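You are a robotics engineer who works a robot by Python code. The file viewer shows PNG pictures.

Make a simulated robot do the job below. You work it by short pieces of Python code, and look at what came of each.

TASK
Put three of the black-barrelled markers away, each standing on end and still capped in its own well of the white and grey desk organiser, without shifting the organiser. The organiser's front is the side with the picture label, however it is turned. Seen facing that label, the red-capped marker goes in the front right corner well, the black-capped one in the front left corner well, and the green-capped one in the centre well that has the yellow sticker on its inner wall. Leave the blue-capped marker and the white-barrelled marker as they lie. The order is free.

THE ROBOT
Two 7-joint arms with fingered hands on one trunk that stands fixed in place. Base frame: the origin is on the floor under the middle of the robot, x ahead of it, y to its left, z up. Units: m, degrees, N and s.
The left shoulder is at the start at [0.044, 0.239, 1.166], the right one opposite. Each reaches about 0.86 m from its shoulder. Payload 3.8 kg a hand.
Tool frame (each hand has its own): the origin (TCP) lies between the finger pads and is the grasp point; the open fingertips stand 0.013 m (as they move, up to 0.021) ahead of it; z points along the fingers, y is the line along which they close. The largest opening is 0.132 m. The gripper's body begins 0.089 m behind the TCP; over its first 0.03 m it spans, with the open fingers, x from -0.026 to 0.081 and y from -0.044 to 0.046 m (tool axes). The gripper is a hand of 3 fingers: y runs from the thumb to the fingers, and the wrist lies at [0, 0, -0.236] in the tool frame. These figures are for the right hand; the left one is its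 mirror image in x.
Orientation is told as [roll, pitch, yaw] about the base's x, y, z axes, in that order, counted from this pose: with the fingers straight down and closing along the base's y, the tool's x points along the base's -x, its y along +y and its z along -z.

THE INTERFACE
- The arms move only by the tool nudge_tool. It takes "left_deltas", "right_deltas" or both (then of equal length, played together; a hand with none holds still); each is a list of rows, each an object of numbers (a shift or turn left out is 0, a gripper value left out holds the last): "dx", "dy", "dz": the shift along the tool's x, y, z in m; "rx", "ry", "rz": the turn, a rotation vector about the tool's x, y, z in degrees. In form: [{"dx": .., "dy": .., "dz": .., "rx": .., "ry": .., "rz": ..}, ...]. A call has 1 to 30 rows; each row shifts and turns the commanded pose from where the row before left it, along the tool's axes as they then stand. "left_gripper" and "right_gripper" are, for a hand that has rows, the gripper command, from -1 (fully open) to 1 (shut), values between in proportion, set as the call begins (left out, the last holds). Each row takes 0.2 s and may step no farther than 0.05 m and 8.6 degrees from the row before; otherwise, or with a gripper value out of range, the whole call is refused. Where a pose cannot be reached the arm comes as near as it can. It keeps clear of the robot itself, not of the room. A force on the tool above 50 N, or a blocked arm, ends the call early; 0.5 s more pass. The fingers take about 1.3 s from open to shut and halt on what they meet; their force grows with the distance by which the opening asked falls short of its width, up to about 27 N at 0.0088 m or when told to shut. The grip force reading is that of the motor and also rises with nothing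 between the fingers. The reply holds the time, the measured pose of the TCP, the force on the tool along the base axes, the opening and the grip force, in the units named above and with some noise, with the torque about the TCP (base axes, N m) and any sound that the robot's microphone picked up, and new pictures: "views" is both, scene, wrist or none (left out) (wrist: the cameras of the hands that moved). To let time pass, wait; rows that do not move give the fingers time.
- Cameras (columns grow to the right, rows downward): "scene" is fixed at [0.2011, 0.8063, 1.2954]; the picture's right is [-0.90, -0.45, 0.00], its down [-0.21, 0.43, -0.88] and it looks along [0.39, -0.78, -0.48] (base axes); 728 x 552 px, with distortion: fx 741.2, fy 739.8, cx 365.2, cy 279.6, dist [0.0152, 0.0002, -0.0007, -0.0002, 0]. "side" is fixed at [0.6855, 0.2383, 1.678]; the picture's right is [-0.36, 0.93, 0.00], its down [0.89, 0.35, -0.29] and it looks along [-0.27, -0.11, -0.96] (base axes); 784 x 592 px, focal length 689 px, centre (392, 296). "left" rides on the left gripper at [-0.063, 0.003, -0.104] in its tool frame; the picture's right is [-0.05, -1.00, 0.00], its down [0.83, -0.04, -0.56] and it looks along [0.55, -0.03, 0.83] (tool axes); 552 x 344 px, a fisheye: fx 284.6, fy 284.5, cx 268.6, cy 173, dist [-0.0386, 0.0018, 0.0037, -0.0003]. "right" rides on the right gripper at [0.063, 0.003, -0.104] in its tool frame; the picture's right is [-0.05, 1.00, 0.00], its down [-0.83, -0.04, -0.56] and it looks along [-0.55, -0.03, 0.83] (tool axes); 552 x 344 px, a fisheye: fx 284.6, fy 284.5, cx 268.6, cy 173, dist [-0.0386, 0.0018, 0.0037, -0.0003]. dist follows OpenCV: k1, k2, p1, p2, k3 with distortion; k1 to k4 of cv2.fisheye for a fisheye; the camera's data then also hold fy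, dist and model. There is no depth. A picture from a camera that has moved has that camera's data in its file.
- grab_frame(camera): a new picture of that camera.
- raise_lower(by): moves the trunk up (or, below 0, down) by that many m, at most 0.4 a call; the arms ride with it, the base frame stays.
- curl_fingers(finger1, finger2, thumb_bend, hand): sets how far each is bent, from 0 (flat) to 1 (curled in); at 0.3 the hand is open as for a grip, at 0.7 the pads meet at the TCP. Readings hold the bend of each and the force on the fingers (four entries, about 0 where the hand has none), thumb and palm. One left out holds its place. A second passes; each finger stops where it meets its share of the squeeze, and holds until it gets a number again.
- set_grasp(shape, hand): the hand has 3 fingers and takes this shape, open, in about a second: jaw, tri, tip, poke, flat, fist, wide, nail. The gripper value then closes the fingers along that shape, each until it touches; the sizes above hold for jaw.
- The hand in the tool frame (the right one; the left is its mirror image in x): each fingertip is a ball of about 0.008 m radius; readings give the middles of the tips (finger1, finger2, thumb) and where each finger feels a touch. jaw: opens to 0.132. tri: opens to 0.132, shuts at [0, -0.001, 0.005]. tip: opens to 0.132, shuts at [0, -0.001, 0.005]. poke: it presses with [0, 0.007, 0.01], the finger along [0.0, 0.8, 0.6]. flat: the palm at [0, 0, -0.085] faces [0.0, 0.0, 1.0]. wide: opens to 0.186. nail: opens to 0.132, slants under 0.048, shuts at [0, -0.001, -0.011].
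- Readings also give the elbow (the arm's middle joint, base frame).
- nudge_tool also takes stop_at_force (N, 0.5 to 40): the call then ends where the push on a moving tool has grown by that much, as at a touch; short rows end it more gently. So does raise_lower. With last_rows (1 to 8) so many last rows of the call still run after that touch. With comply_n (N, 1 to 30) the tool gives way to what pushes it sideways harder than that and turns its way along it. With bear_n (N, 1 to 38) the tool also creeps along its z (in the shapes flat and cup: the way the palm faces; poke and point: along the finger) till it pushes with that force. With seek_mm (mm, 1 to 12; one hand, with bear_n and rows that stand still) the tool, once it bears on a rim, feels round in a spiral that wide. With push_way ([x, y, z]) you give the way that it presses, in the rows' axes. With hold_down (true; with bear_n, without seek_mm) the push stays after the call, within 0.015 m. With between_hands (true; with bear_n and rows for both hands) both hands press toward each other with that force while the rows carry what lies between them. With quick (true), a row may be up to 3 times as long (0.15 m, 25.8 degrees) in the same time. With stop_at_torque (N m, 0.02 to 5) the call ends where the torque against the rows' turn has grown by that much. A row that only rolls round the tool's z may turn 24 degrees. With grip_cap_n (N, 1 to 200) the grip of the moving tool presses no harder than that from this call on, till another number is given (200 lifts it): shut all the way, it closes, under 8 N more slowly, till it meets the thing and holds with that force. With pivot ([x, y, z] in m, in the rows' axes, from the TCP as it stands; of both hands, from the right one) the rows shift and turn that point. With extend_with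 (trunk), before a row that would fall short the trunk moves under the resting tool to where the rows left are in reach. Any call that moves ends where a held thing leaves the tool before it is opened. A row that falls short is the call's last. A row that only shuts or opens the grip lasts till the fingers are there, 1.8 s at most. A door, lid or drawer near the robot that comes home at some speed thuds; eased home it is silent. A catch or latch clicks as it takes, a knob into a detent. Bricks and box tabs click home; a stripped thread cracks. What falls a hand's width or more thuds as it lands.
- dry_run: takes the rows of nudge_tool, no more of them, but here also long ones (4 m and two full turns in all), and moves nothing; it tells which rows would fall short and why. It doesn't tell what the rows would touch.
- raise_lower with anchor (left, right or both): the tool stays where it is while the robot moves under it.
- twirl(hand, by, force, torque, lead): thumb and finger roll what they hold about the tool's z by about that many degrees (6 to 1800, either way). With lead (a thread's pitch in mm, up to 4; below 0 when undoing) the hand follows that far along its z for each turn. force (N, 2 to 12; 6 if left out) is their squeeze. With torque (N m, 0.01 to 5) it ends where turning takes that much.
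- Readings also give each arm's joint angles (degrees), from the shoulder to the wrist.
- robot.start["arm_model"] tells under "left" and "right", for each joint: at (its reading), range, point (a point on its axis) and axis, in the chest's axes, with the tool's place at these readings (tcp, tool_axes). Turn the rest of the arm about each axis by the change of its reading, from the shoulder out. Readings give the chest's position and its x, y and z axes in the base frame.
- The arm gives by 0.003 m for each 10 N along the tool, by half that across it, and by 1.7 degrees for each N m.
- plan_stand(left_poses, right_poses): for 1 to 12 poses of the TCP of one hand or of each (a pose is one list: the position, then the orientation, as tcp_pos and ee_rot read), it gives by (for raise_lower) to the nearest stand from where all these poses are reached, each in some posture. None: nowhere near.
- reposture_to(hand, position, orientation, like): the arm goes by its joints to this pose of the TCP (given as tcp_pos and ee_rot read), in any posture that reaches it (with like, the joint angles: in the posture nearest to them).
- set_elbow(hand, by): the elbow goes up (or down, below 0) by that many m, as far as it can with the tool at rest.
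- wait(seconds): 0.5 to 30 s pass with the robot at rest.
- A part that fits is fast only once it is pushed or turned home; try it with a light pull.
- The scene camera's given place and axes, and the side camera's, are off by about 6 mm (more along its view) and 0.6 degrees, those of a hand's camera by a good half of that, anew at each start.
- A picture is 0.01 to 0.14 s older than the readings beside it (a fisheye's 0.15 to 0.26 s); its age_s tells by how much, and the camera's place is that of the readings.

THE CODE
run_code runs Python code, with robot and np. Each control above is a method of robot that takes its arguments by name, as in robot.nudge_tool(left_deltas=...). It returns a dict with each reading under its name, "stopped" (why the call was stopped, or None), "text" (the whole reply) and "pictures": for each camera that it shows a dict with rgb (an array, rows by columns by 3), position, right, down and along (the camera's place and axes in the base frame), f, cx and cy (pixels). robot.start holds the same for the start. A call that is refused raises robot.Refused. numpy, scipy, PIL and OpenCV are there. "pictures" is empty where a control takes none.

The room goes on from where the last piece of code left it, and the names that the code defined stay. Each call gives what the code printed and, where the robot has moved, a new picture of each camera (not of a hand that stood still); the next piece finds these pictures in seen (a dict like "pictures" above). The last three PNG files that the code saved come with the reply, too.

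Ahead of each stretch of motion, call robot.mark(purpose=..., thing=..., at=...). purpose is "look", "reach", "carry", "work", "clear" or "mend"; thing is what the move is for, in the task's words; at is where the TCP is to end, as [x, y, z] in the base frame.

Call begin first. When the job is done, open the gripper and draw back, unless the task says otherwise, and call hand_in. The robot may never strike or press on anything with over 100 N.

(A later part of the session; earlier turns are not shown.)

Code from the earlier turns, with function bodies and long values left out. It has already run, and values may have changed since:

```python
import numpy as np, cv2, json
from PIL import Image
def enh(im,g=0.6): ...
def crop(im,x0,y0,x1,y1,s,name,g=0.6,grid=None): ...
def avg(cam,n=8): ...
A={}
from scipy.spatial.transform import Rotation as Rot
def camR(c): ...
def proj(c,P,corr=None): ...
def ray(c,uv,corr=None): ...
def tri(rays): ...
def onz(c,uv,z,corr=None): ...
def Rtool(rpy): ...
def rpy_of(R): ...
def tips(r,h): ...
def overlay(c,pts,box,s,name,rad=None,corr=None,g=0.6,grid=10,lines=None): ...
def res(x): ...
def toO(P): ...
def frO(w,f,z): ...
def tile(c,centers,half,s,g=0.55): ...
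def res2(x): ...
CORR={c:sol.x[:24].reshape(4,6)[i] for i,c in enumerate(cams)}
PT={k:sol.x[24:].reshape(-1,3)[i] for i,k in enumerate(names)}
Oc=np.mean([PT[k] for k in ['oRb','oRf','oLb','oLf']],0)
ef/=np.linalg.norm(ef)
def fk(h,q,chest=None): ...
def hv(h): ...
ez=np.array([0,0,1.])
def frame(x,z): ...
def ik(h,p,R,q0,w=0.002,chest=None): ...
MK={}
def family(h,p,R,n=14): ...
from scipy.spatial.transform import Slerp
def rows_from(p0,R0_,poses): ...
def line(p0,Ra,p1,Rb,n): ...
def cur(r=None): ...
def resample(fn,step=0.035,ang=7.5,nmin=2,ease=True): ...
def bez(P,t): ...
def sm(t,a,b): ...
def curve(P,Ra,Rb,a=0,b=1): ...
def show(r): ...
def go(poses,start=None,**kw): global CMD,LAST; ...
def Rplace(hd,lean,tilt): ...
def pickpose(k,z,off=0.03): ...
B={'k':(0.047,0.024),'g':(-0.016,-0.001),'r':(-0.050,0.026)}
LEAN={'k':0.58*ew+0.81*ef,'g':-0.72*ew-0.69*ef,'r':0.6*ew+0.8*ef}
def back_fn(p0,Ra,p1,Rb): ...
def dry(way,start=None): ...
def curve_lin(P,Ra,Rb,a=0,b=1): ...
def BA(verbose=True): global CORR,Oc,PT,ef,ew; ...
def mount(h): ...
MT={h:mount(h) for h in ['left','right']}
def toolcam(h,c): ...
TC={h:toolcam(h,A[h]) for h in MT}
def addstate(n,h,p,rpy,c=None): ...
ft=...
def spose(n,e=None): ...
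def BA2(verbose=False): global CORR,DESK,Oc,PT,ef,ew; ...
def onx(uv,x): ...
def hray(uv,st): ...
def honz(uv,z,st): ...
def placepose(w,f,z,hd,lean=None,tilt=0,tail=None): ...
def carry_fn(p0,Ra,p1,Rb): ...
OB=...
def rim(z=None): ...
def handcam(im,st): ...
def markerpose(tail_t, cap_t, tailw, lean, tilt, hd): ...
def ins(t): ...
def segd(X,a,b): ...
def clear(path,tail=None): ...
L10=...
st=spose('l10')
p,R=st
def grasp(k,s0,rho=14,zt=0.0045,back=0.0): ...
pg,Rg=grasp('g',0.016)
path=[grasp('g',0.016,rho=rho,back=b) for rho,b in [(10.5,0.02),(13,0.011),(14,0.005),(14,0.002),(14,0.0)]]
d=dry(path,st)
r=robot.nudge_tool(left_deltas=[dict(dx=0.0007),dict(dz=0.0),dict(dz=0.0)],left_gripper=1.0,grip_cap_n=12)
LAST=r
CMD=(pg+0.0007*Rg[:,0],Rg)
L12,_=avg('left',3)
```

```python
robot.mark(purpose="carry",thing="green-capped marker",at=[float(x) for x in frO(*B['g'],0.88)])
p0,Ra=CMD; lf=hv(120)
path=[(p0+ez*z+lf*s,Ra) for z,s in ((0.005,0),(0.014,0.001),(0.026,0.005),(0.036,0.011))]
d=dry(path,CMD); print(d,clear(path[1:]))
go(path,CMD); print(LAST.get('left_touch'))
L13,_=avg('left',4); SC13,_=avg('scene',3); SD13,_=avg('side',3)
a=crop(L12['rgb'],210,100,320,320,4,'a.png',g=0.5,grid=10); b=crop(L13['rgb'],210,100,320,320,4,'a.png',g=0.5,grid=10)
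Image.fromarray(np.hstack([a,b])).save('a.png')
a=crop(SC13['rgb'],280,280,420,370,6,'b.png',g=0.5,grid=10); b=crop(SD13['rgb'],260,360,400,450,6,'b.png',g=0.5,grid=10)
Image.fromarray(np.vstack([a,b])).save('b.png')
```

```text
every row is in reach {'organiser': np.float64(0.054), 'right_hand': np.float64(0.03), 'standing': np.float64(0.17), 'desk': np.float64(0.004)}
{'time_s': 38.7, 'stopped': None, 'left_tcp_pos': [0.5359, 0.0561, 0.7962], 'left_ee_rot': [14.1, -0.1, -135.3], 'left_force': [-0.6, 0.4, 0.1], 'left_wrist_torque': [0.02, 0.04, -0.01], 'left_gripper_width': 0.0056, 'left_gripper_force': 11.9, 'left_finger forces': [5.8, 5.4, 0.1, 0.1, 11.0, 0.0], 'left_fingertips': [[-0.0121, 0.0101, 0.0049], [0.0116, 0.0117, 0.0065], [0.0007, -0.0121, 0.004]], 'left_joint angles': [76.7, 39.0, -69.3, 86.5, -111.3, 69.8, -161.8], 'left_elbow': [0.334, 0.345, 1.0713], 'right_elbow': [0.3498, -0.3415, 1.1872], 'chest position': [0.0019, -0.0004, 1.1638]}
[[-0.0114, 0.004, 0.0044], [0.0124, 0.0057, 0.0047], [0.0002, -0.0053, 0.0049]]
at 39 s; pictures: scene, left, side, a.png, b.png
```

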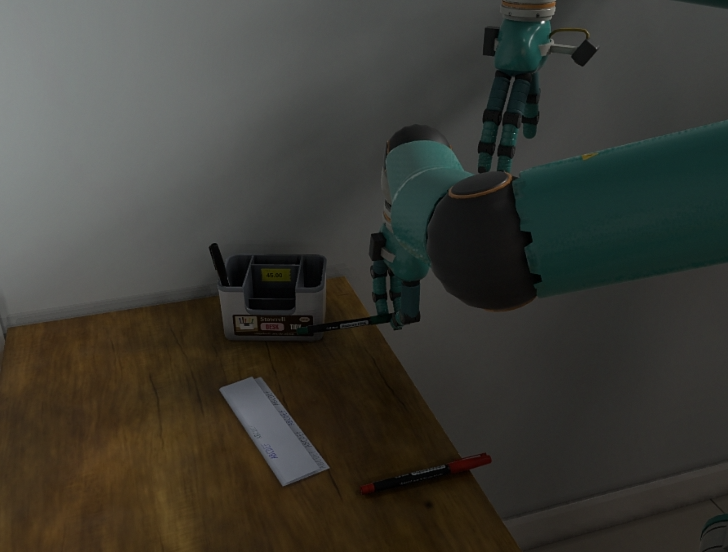

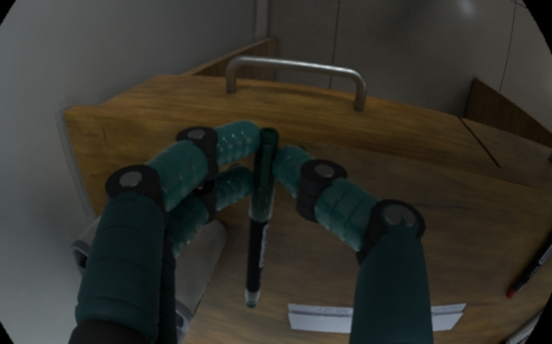

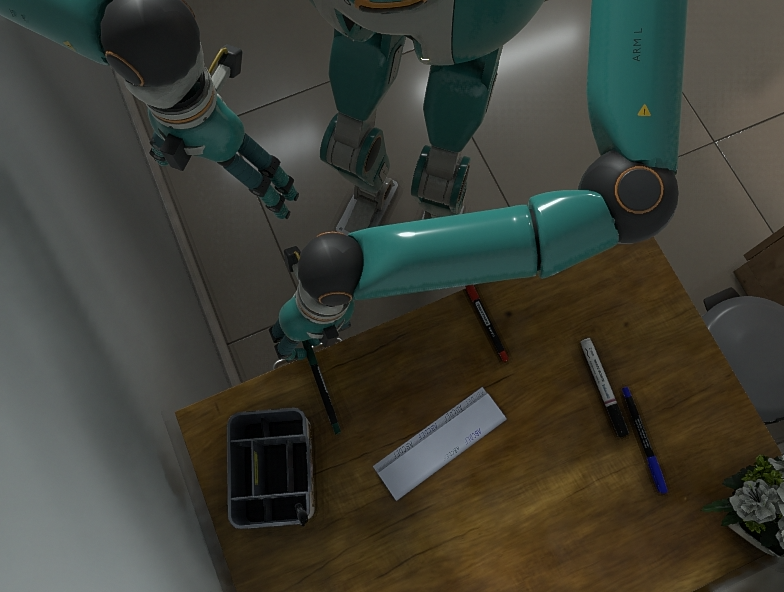

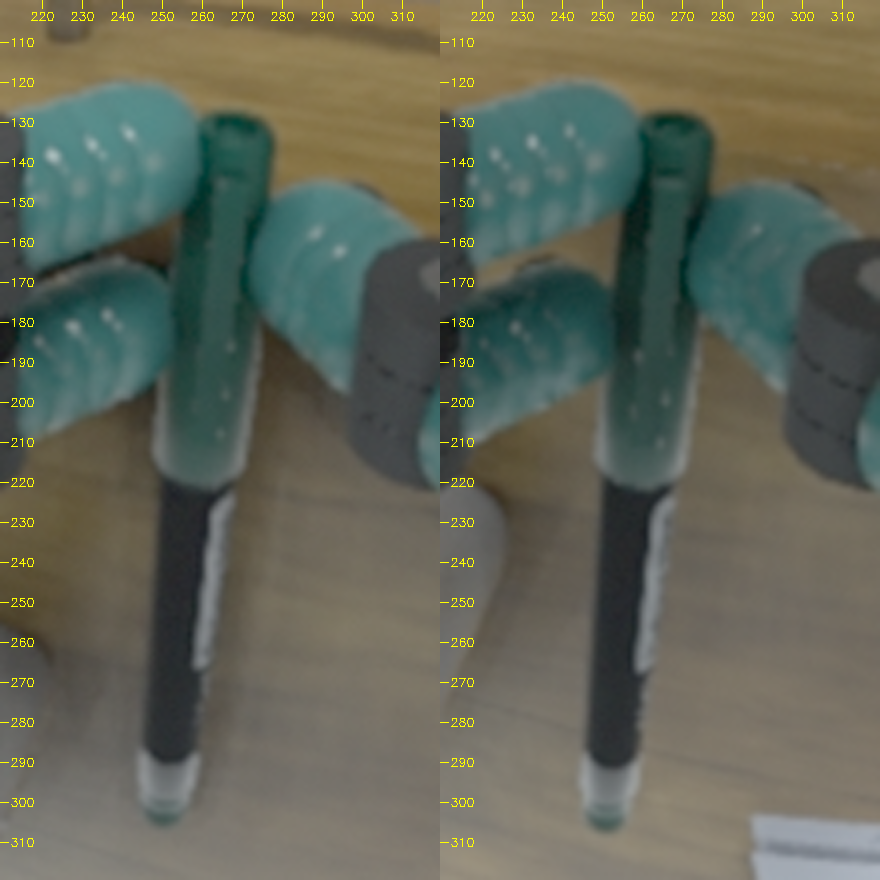

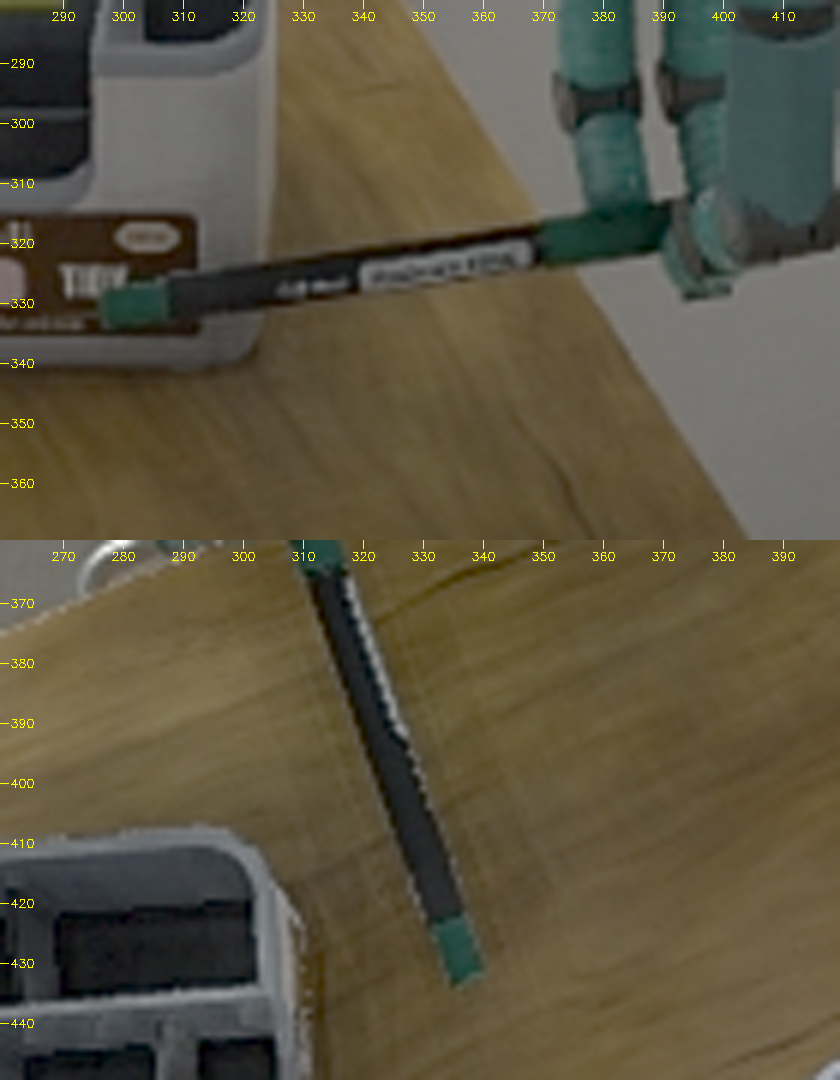

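```python
def held_tail(st,uv_left,others,cap_uv,L=0.143):
    rays=[ray(A[c] if c!='right' else rcam,uv,CORR[c]) for c,uv in others.items()]
    P=tri(rays+[hray(uv_left,st)]*2); tt=st[1].T@(P-st[0])
    o,d=ray(TC['left'],cap_uv,CORR['left']); s=np.linspace(0.08,0.16,801); X=o+np.outer(s,d); ct=X[np.argmin(np.abs(X[:,2]-0.004))]
    return P,tt,ct
pr,Rr=spose('r0'); rcam=dict(TC['right']); rcam['position']=pr+Rr@MT['right'][0]; rcam['right'],rcam['down'],rcam['along']=MT['right'][1]@Rr.T
P,tt,ct=held_tail(CMD,(250.8,304.5),dict(scene=(296.8,330.3),side=(336.8,432.5)),(268.3,131))
print(P.round(4),toO(P).round(4),tt.round(4),ct.round(4),np.linalg.norm(tt-ct))
def tail_curve(P,Ra,Rb,tt,a=0,b=0.93):
    sl=Slerp([0,1],Rot.from_matrix([Ra,Rb]))
    def f(t):
        R=sl(float(np.clip((t-a)/(b-a),0,1))).as_matrix(); return bez(P,t)-R@tt,R
    return f
for hd in [-38,-32,-27,-22,-17]:
    tw=frO(-0.012,0.001,0.854); top=markerpose(tt,ct,tw,LEAN['g'],0,hd); dn=markerpose(tt,ct,frO(*B['g'],0.753),LEAN['g'],8.5,hd)
    t0=CMD[0]+CMD[1]@tt
    f=tail_curve([t0,t0+0.035*ef+[0,0,0.04],frO(-0.025,0.07,0.875),tw],CMD[1],top[1],tt)
    way=[f(t) for t in np.linspace(0,1,13)[1:]]; cl=clear([f(t) for t in np.linspace(0,1,40)],tt); cl2=clear(line(*top,*dn,4))
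    bk=(dn[0]-0.042*dn[1][:,2]+0.01*ez,dn[1]); pr_,Rr_=grasp('r',0.016,back=0.026)
    f2=curve_lin([bk[0],bk[0]+[-0.085,0.02,0.015],pr_+[0.02,0,0.07],pr_],bk[1],Rr_,0,0.93)
    way+=line(*top,*dn,3)+[bk]+[f2(t) for t in np.linspace(0,1,12)[1:]]+[grasp('r',0.016)]
    print(hd,dry(way,CMD),{k:float(v) for k,v in cl.items()},{k:float(v) for k,v in cl2.items()})
```

```text
[0.6289 0.1414 0.7927] [-0.0373  0.0848  0.7927] [0.1255 0.0064 0.0051] [-0.0158 -0.0011  0.004 ] 0.14147492191452604
-38 every row is in reach {'organiser': 0.016, 'right_hand': 0.029, 'standing': 0.068, 'desk': 0.026} {'organiser': 0.025, 'right_hand': 0.139, 'standing': 0.05, 'desk': 0.076}
-32 every row is in reach {'organiser': 0.016, 'right_hand': 0.029, 'standing': 0.068, 'desk': 0.026} {'organiser': 0.025, 'right_hand': 0.125, 'standing': 0.052, 'desk': 0.074}
-27 every row is in reach {'organiser': 0.016, 'right_hand': 0.028, 'standing': 0.068, 'desk': 0.026} {'organiser': 0.024, 'right_hand': 0.108, 'standing': 0.055, 'desk': 0.073}
-22 every row is in reach {'organiser': 0.016, 'right_hand': 0.028, 'standing': 0.068, 'desk': 0.026} {'organiser': 0.024, 'right_hand': 0.091, 'standing': 0.058, 'desk': 0.071}
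-17 every row is in reach {'organiser': 0.016, 'right_hand': 0.028, 'standing': 0.068, 'desk': 0.026} {'organiser': 0.024, 'right_hand': 0.072, 'standing': 0.061, 'desk': 0.069}
at 39 s; pictures: scene, side
```

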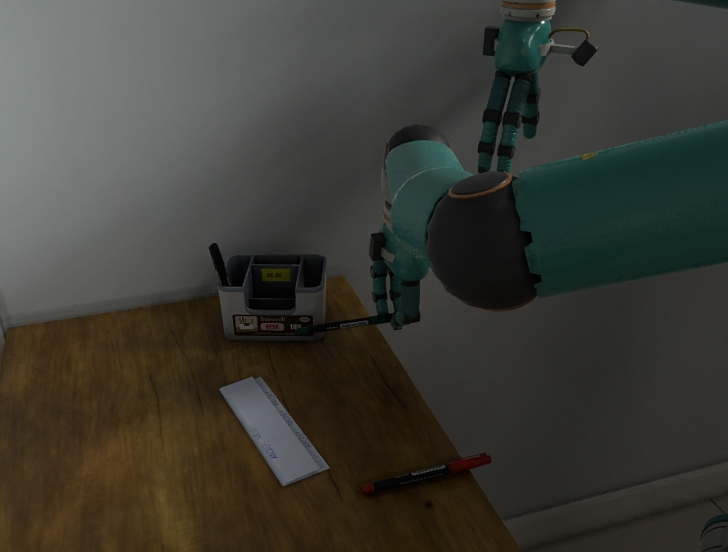

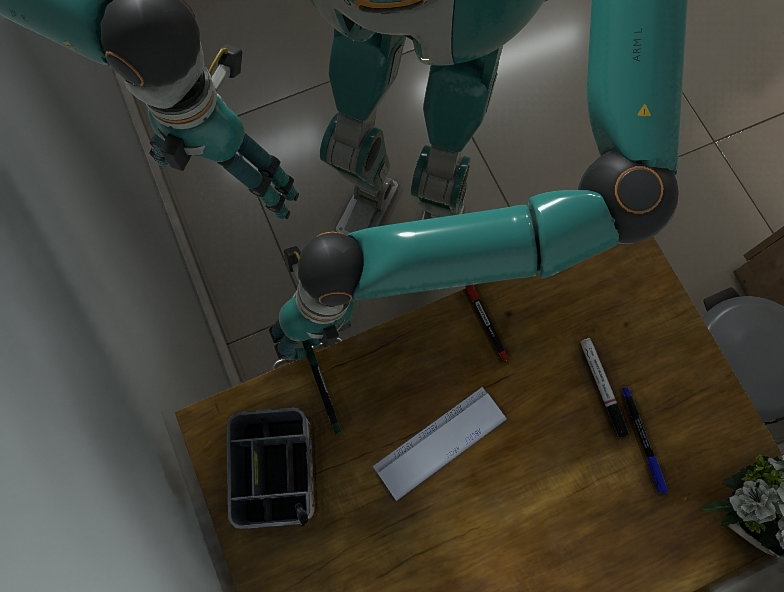

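```python
HD=-25
tw=frO(-0.013,0.001,0.854); top=markerpose(tt,ct,tw,LEAN['g'],0,HD)
f=tail_curve([t0,t0+0.035*ef+[0,0,0.04],frO(-0.025,0.07,0.878),tw],CMD[1],top[1],tt)
path=resample(f,step=0.03,ang=7.5); d=dry(path,CMD); print(len(path),d,clear(path,tt))
if d.startswith('every'):
    go(path,CMD); print(CMD[0],LAST.get('left_touch'))
    L14,_=avg('left',4); SC14,_=avg('scene',3); RC14,_=avg('right',3)
    crop(L14['rgb'],150,100,400,344,4,'a.png',g=0.5,grid=10)
    crop(SC14['rgb'],200,120,370,330,5,'b.png',g=0.5,grid=10)
    crop(RC14['rgb'],320,190,440,320,7,'c.png',g=0.5,grid=10)
```

```text
19 every row is in reach {'organiser': np.float64(0.016), 'right_hand': np.float64(0.028), 'standing': np.float64(0.068), 'desk': np.float64(0.032)}
{'time_s': 42.9, 'stopped': None, 'left_tcp_pos': [0.6843, 0.0792, 0.9796], 'left_ee_rot': [-81.4, -86.6, 56.7], 'left_force': [0.1, -0.5, 0.6], 'left_wrist_torque': [0.01, -0.02, 0.01], 'left_gripper_width': 0.0057, 'left_gripper_force': 12.1, 'left_finger forces': [6.1, 5.2, 0.0, 0.0, 11.5, 0.0], 'left_fingertips': [[-0.0123, 0.0091, 0.005], [0.0116, 0.0117, 0.0065], [0.0007, -0.0121, 0.004]], 'left_joint angles': [39.2, 10.8, -8.0, 91.9, -155.1, 25.1, -95.2], 'left_elbow': [0.2007, 0.27, 0.8822], 'right_elbow': [0.3498, -0.3415, 1.1872], 'chest position': [0.002, 0.0006, 1.1627]}
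[0.68395805 0.07879775 0.97971944] [[-0.0105, 0.0037, 0.0055], [0.0117, 0.0057, 0.0062], [-0.0002, -0.0041, 0.0049]]
at 43 s; pictures: scene, left, side, a.png, b.png, c.png
```

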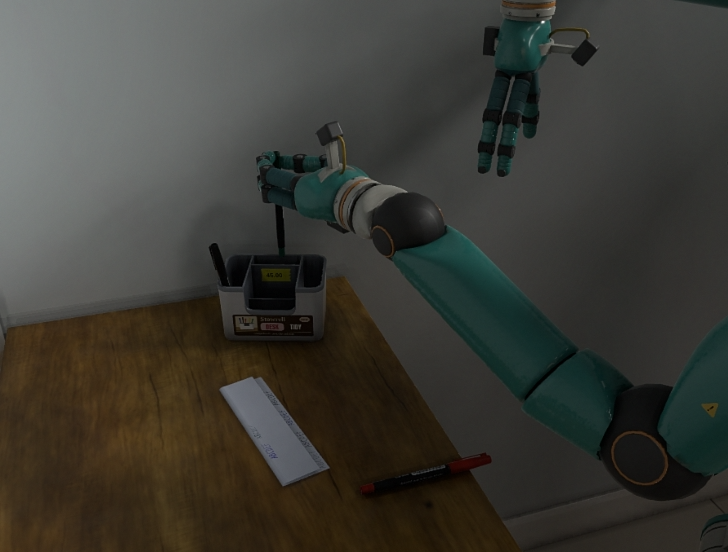

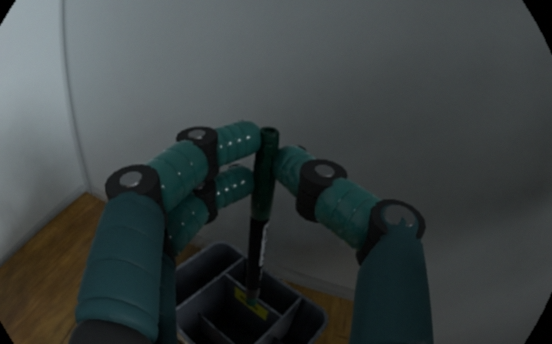

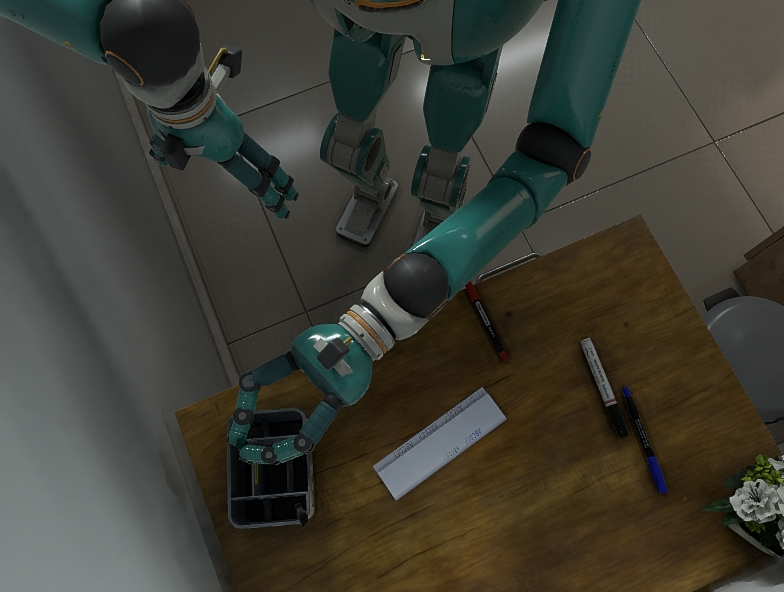

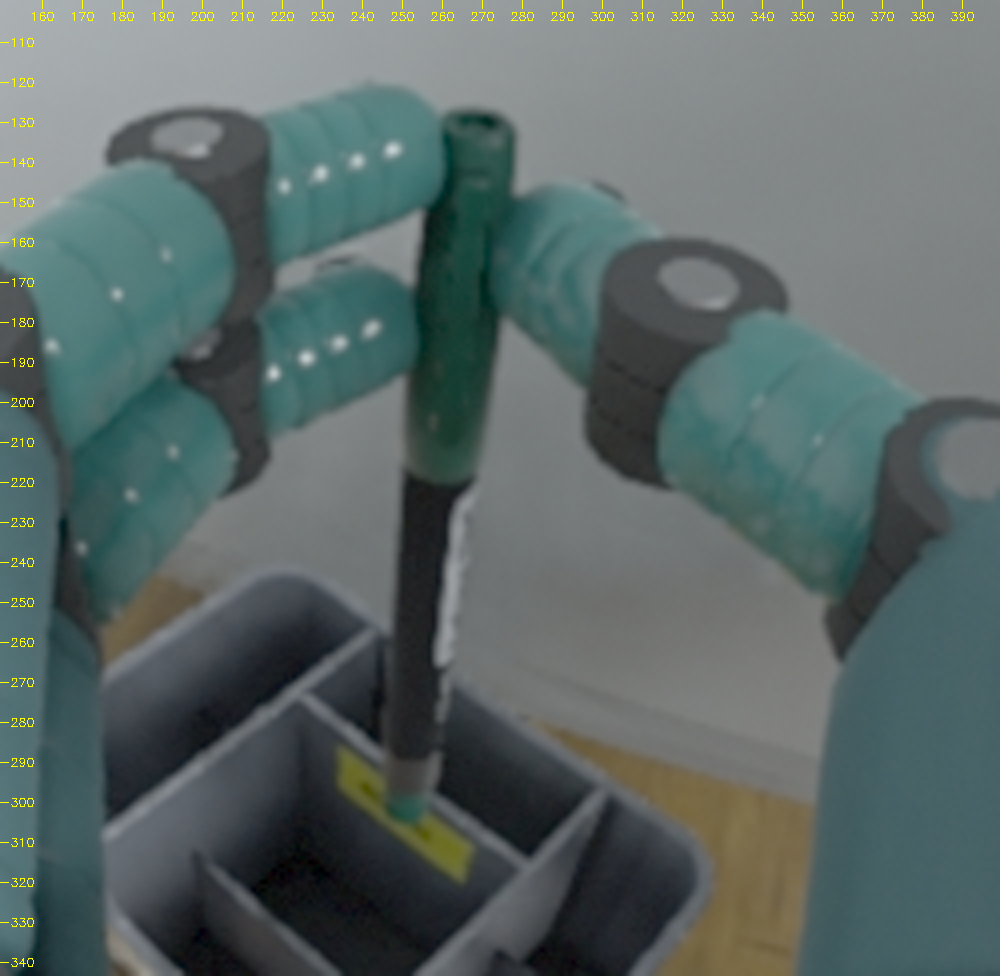

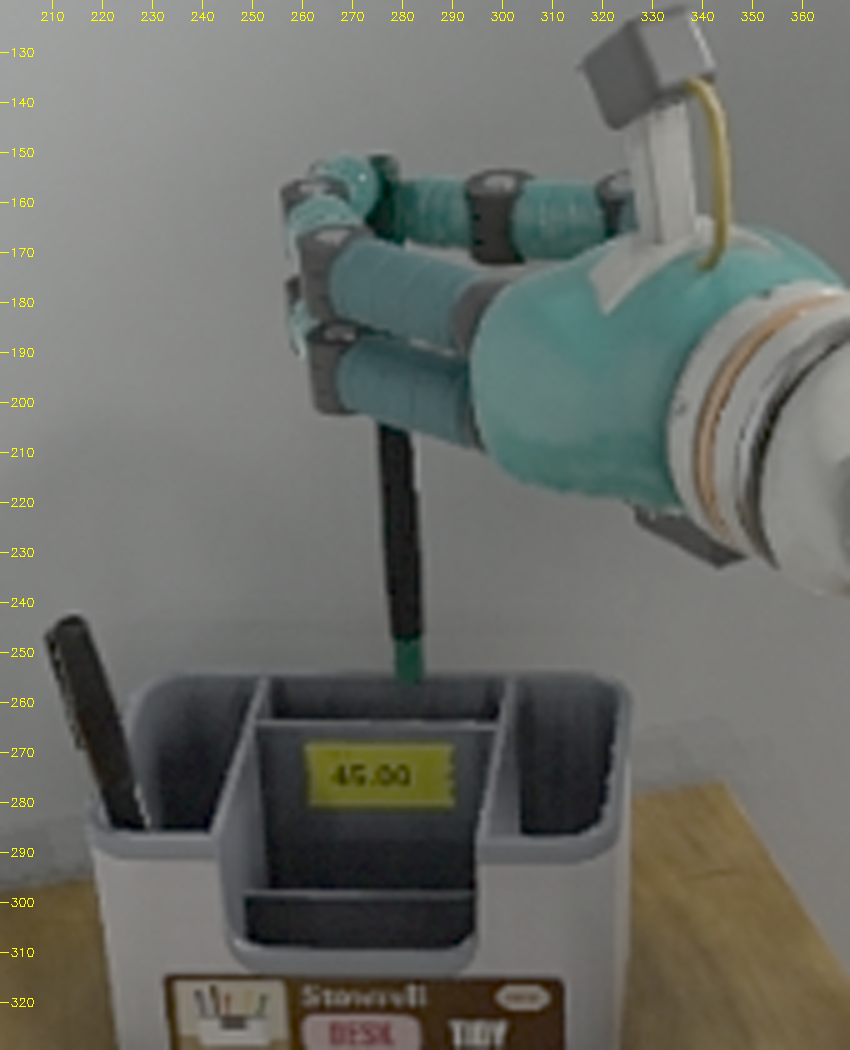

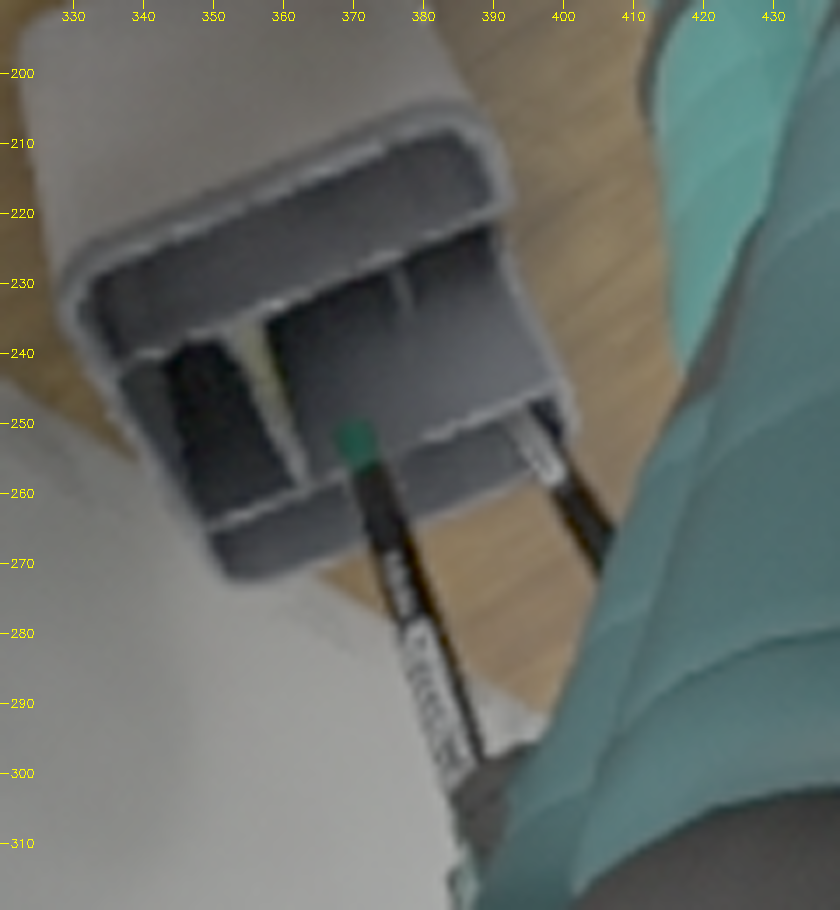

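```python
addstate('l14','left',LAST['left_tcp_pos'],LAST['left_ee_rot'],L14)
PT['h2']=tw.copy(); PT['h2c']=tw+[0,0,0.143]
for k,uv in dict(oLb=(243,256.7),oLm=(224.3,272),oRm=(282,315.7),oRb=(300.3,296.5),h2=(250.6,302.5),h2c=(268.8,130)).items(): OB.append(('left','l14','pt',k,uv))
OB+=[('scene',None,'pt','h2',(281.5,255.5)),('right','r0','pt','h2',(369.8,251)),('scene',None,'pt','h2c',(276,151.5))]
BA2()
st=spose('l14'); p,R=st; print('true-cmd',(p-CMD[0]).round(4))
tt=R.T@(PT['h2']-p); ct=R.T@(PT['h2c']-p)
print('tail',toO(PT['h2']).round(4),'cap',toO(PT['h2c']).round(4),'tool',tt.round(4),ct.round(4))
hc=handcam(L14['rgb'],st)
overlay(hc,[PT['h2'],frO(*toO(PT['h2'])[:2],Oc[2])],(170,235,340,344),6,'a.png',corr=CORR['left'],g=0.45,lines=rim()+[[frO(-0.033,0.0195,0.799),frO(0.033,0.0195,0.799)],[frO(-0.035,-0.011,0.803),frO(-0.064,-0.011,0.803)]])
B['g']=(-0.0155,0.0); t0=PT['h2']; t1=frO(*B['g'],0.758)
low=markerpose(tt,ct,t1,LEAN['g'],8.5,HD); sl=Slerp([0,1],Rot.from_matrix([st[1],low[1]]))
for t in np.linspace(0.25,1,4):
    p,R=ins(t); a=p+R@tt; b=p+R@ct; print('tail',toO(a).round(4),'at rim',toO(a+(b-a)*(Oc[2]-a[2])/(b[2]-a[2])).round(4))
path=resample(ins,step=0.016,ang=3); down=[(low[0]-ez*0.0012*i,low[1]) for i in range(1,8)]
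print(dry(path+down,st),clear(path+down))
```

```text
l0 true-read [ 0.4  0.7 -1. ] [0.09 0.3  0.03] cam-read [ 1.6  1.2 -1.8]
r0 true-read [-0.4 -0.6 -0.8] [-0.03 -0.07  0.09] cam-read [-0.7  0.1 -1.3]
l1 true-read [-0.2  0.6  0.1] [-0.01  0.   -0.  ] cam-read [ 0.2 -0.3 -0.7]
l3 true-read [ 0.2 -0.3 -1. ] [-0.08  0.12 -0.02] cam-read [ 2.4 -0.   1. ]
l4 true-read [0.9 0.5 0.2] [-0.01 -0.03 -0.  ] cam-read [ 0.9 -0.3  0.1]
l8 true-read [ 1.1 -0.2  0.5] [-0.05 -0.04 -0.  ] cam-read [1.2 0.4 0.8]
l10 true-read [ 0.7 -0.4  0.3] [-0.03 -0.03 -0.06] cam-read [ 1.3 -1.3  0.1]
l14 true-read [0.  0.  0.3] [ 0.01 -0.   -0.03] cam-read [ 0.4 -0.1  0.1]
side [ 0.1 -3.2 -8.8] [0.16 0.11 0.18]
scene [-0.3 -3.7  8.5] [0.12 0.14 0.23]
right [-0.6  2.4  2.1] [ 0.29 -0.06 -0.11]
left [ 1.8 -3.1 -1.4] [-0.06  0.12 -0.32]
Oc [0.6998 0.0817 0.8324] desk 0.7502
k [0.403  0.1459 0.7558] [0.5047 0.2453 0.7552] 0.1421 44.4
r [0.3521 0.2129 0.756 ] [0.4528 0.314  0.7551] 0.1427 45.1
g [0.5285 0.0366 0.7555] [0.6304 0.1375 0.755 ] 0.1434 44.7
true-cmd [0.0003 0.0004 0.0001]
tail [-0.0123 -0.0013  0.8536] cap [-0.0131  0.0019  0.9965] tool [0.1261 0.0057 0.0074] [-0.0167 -0.0012  0.0031]
tail [-0.0131 -0.001   0.8297] at rim [-0.0132 -0.001   0.8324]
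tail [-1.390e-02 -6.000e-04  8.058e-01] at rim [-0.0154 -0.0017  0.8324]
tail [-1.470e-02 -3.000e-04  7.819e-01] at rim [-0.0188 -0.0039  0.8324]
tail [-0.0155 -0.      0.758 ] at rim [-0.0235 -0.0077  0.8324]
every row is in reach {'organiser': np.float64(0.022), 'right_hand': np.float64(0.1), 'standing': np.float64(0.055), 'desk': np.float64(0.072)}
at 43 s; pictures: scene, side, a.png
```

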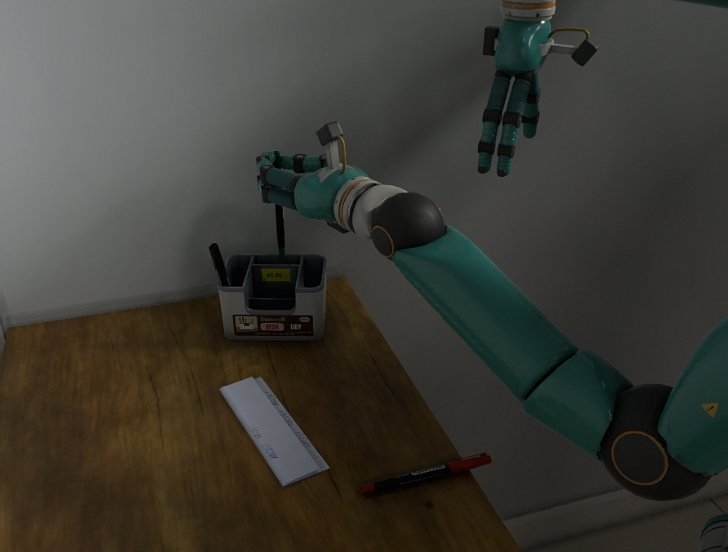

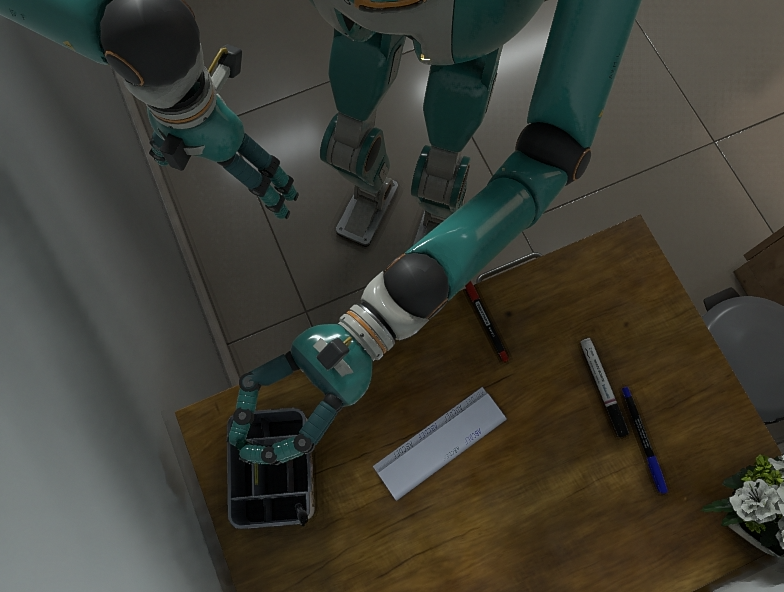

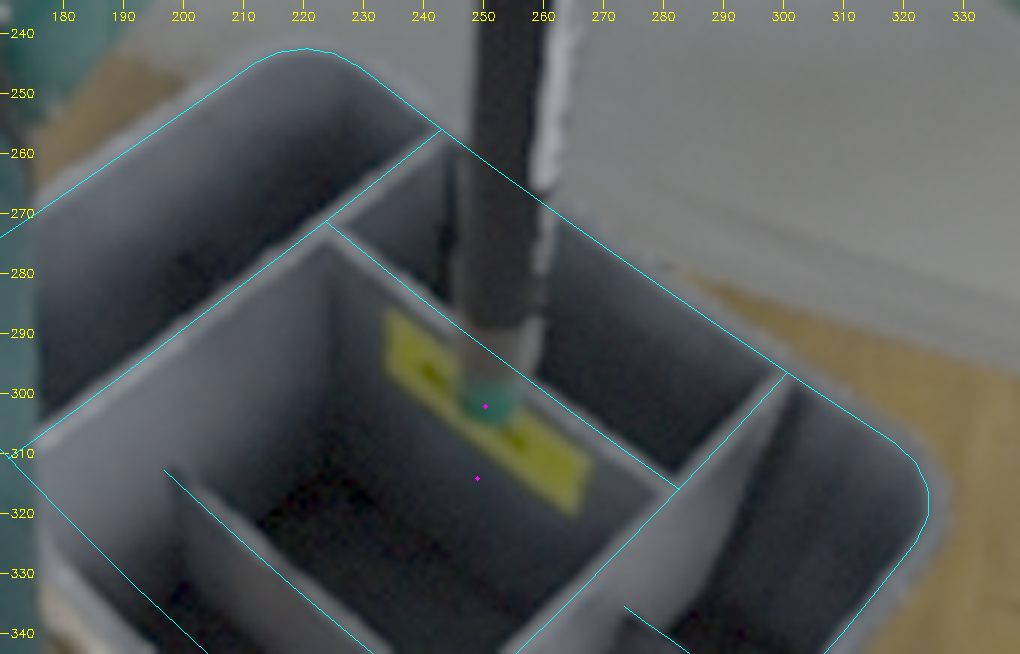

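```python
r=go(path,st)
if not r['stopped']:
    r=go(down,low,stop_at_force=1.8)
    p,R=cur(); print('tail by reading',toO(p+R@tt).round(4),r.get('left_touch'))
L15,_=avg('left',3); RC15,_=avg('right',3)
crop(L15['rgb'],130,100,400,344,3,'a.png',g=0.45,grid=10)
crop(RC15['rgb'],315,190,435,320,6,'b.png',g=0.5,grid=10)
```

```text
{'time_s': 45.1, 'stopped': None, 'left_tcp_pos': [0.6757, 0.0582, 0.8839], 'left_ee_rot': [69.1, -83.9, -93.6], 'left_force': [0.1, 0.6, -0.5], 'left_wrist_torque': [0.01, -0.02, -0.02], 'left_gripper_width': 0.0057, 'left_gripper_force': 11.9, 'left_finger forces': [6.1, 5.3, 0.0, 0.0, 11.3, 0.1], 'left_fingertips': [[-0.0123, 0.0091, 0.005], [0.0116, 0.0117, 0.0065], [0.0007, -0.0121, 0.004]], 'left_joint angles': [35.6, 7.0, -10.8, 80.7, -148.2, 12.8, -116.1], 'left_elbow': [0.18, 0.2511, 0.87], 'right_elbow': [0.3498, -0.3415, 1.1872], 'chest position': [0.0024, 0.0005, 1.1622]}
{'time_s': 46.7, 'stopped': "stopped in row 6 (left hand): the force on the tool changed by as much as was asked; the commanded pose now lies on the row's line, as far along as the tool got", 'left_tcp_pos': [0.6759, 0.0585, 0.8806], 'left_ee_rot': [69.0, -83.8, -93.7], 'left_force': [-0.4, -0.5, 1.8], 'left_wrist_torque': [-0.03, -0.02, 0.04], 'left_gripper_width': 0.0057, 'left_gripper_force': 11.7, 'left_finger forces': [6.1, 5.4, 0.0, 0.0, 11.5, 0.0], 'left_fingertips': [[-0.0123, 0.0091, 0.005], [0.0116, 0.0117, 0.0065], [0.0007, -0.0121, 0.004]], 'left_joint angles': [35.6, 7.3, -11.5, 79.9, -147.8, 11.8, -116.1], 'left_elbow': [0.1813, 0.2517, 0.8724], 'right_elbow': [0.352, -0.3426, 1.1881], 'chest position': [0.0023, 0.0005, 1.1622]}
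tail by reading [-1.570e-02 -6.000e-04  7.555e-01] [[-0.0107, 0.0042, 0.0049], [0.0118, 0.0061, 0.0053], [-0.0001, -0.0055, 0.0033]]
at 47 s; pictures: scene, left, side, a.png, b.png
```

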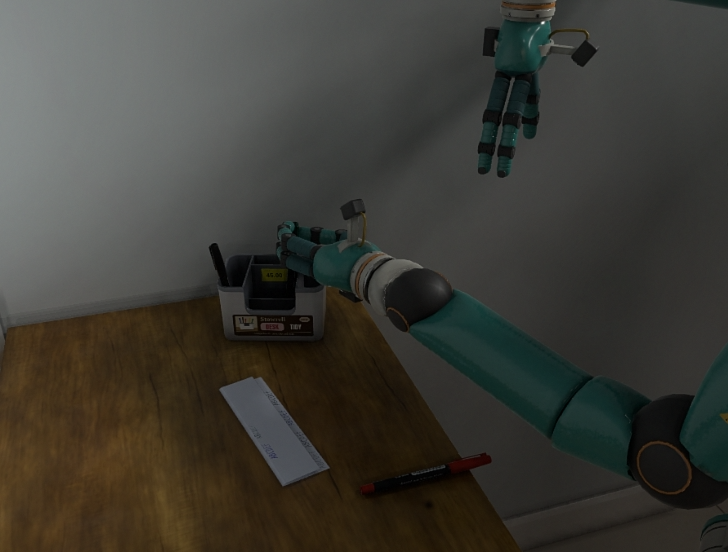

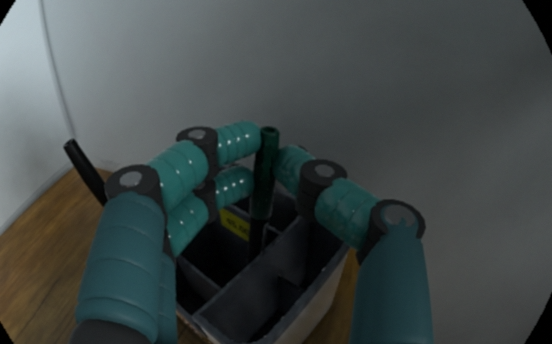

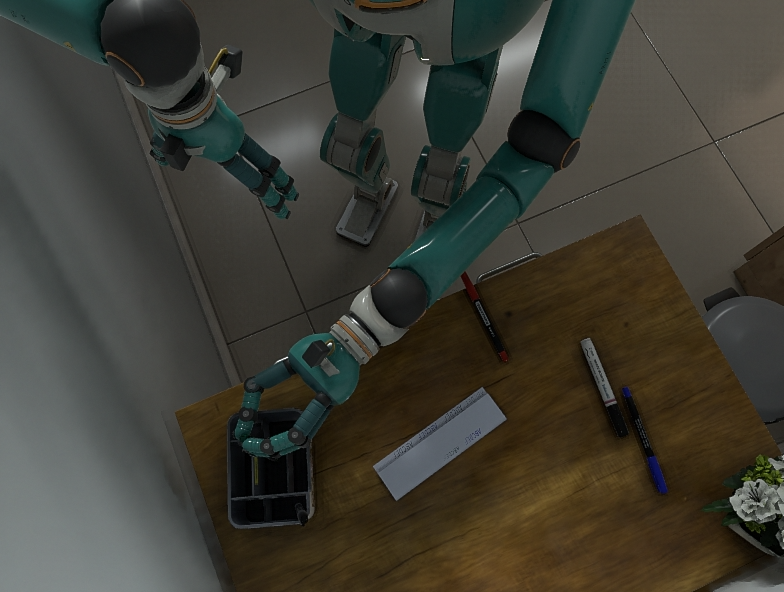

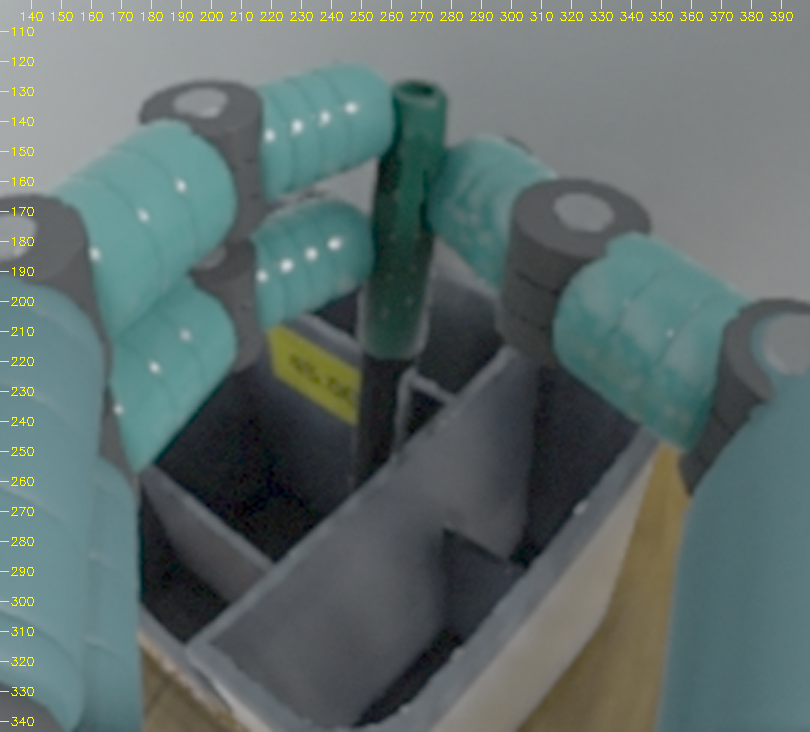

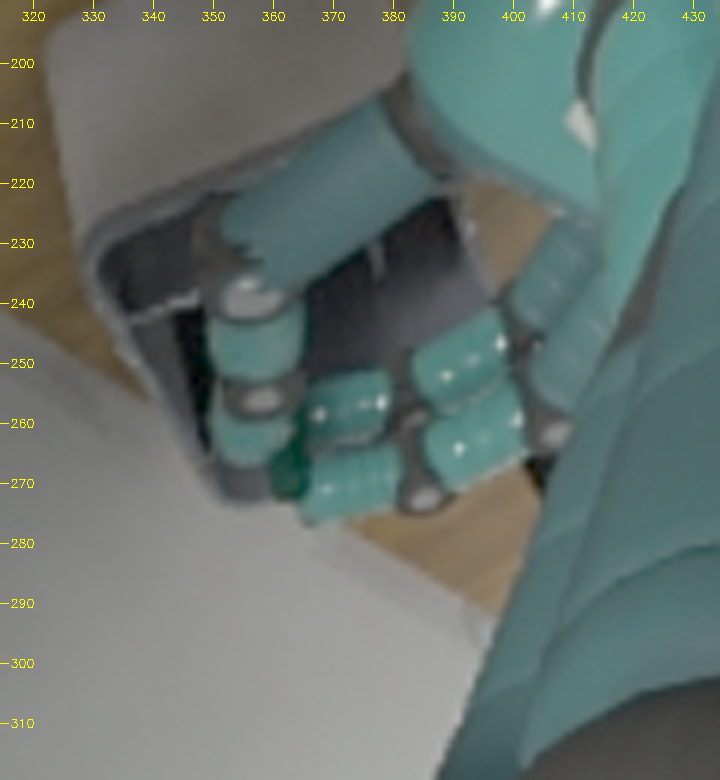

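```python
p0=low[0]-ez*0.0055; R0c=low[1]; CMD=(p0,R0c)
back=[(p0,R0c)]*3+[(p0-R0c[:,2]*d+ez*d*0.25,R0c) for d in (0.008,0.024,0.042)]
robot.mark(purpose="clear",thing="green-capped marker",at=[float(x) for x in back[-1][0]])
d=dry(back,CMD); print(d,clear(back))
if d.startswith('every'):
    go(back,CMD,left_gripper=0.36)
    L16,_=avg('left',3); SD16,_=avg('side',3); SC16,_=avg('scene',3)
    crop(L16['rgb'],60,70,420,344,3,'a.png',g=0.5,grid=10)
    a=crop(SD16['rgb'],215,395,345,545,5,'b.png',g=0.5,grid=10); b=crop(SC16['rgb'],200,205,330,355,5,'b.png',g=0.5,grid=10)
    Image.fromarray(np.hstack([a,b])).save('b.png')
```

```text
every row is in reach {'organiser': np.float64(0.025), 'right_hand': np.float64(0.105), 'standing': np.float64(0.056), 'desk': np.float64(0.075)}
{'time_s': 49.6, 'stopped': None, 'left_tcp_pos': [0.6373, 0.0744, 0.8898], 'left_ee_rot': [68.6, -83.8, -93.3], 'left_force': [0.7, -0.4, -0.2], 'left_wrist_torque': [-0.02, 0.01, -0.02], 'left_gripper_width': 0.0424, 'left_gripper_force': 0.0, 'left_finger forces': [0.1, 0.0, 0.0, 0.0, 0.0, 0.0], 'left_fingertips': [[-0.0119, 0.0298, 0.0068], [0.0124, 0.0288, 0.0046], [0.0003, -0.0302, 0.0042]], 'left_joint angles': [28.0, 6.2, -8.8, 91.8, -147.9, 18.0, -118.7], 'left_elbow': [0.1394, 0.257, 0.8521], 'right_elbow': [0.3527, -0.3422, 1.1881], 'chest position': [0.0023, 0.0005, 1.1626]}
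at 50 s; pictures: scene, left, side, a.png, b.png
```

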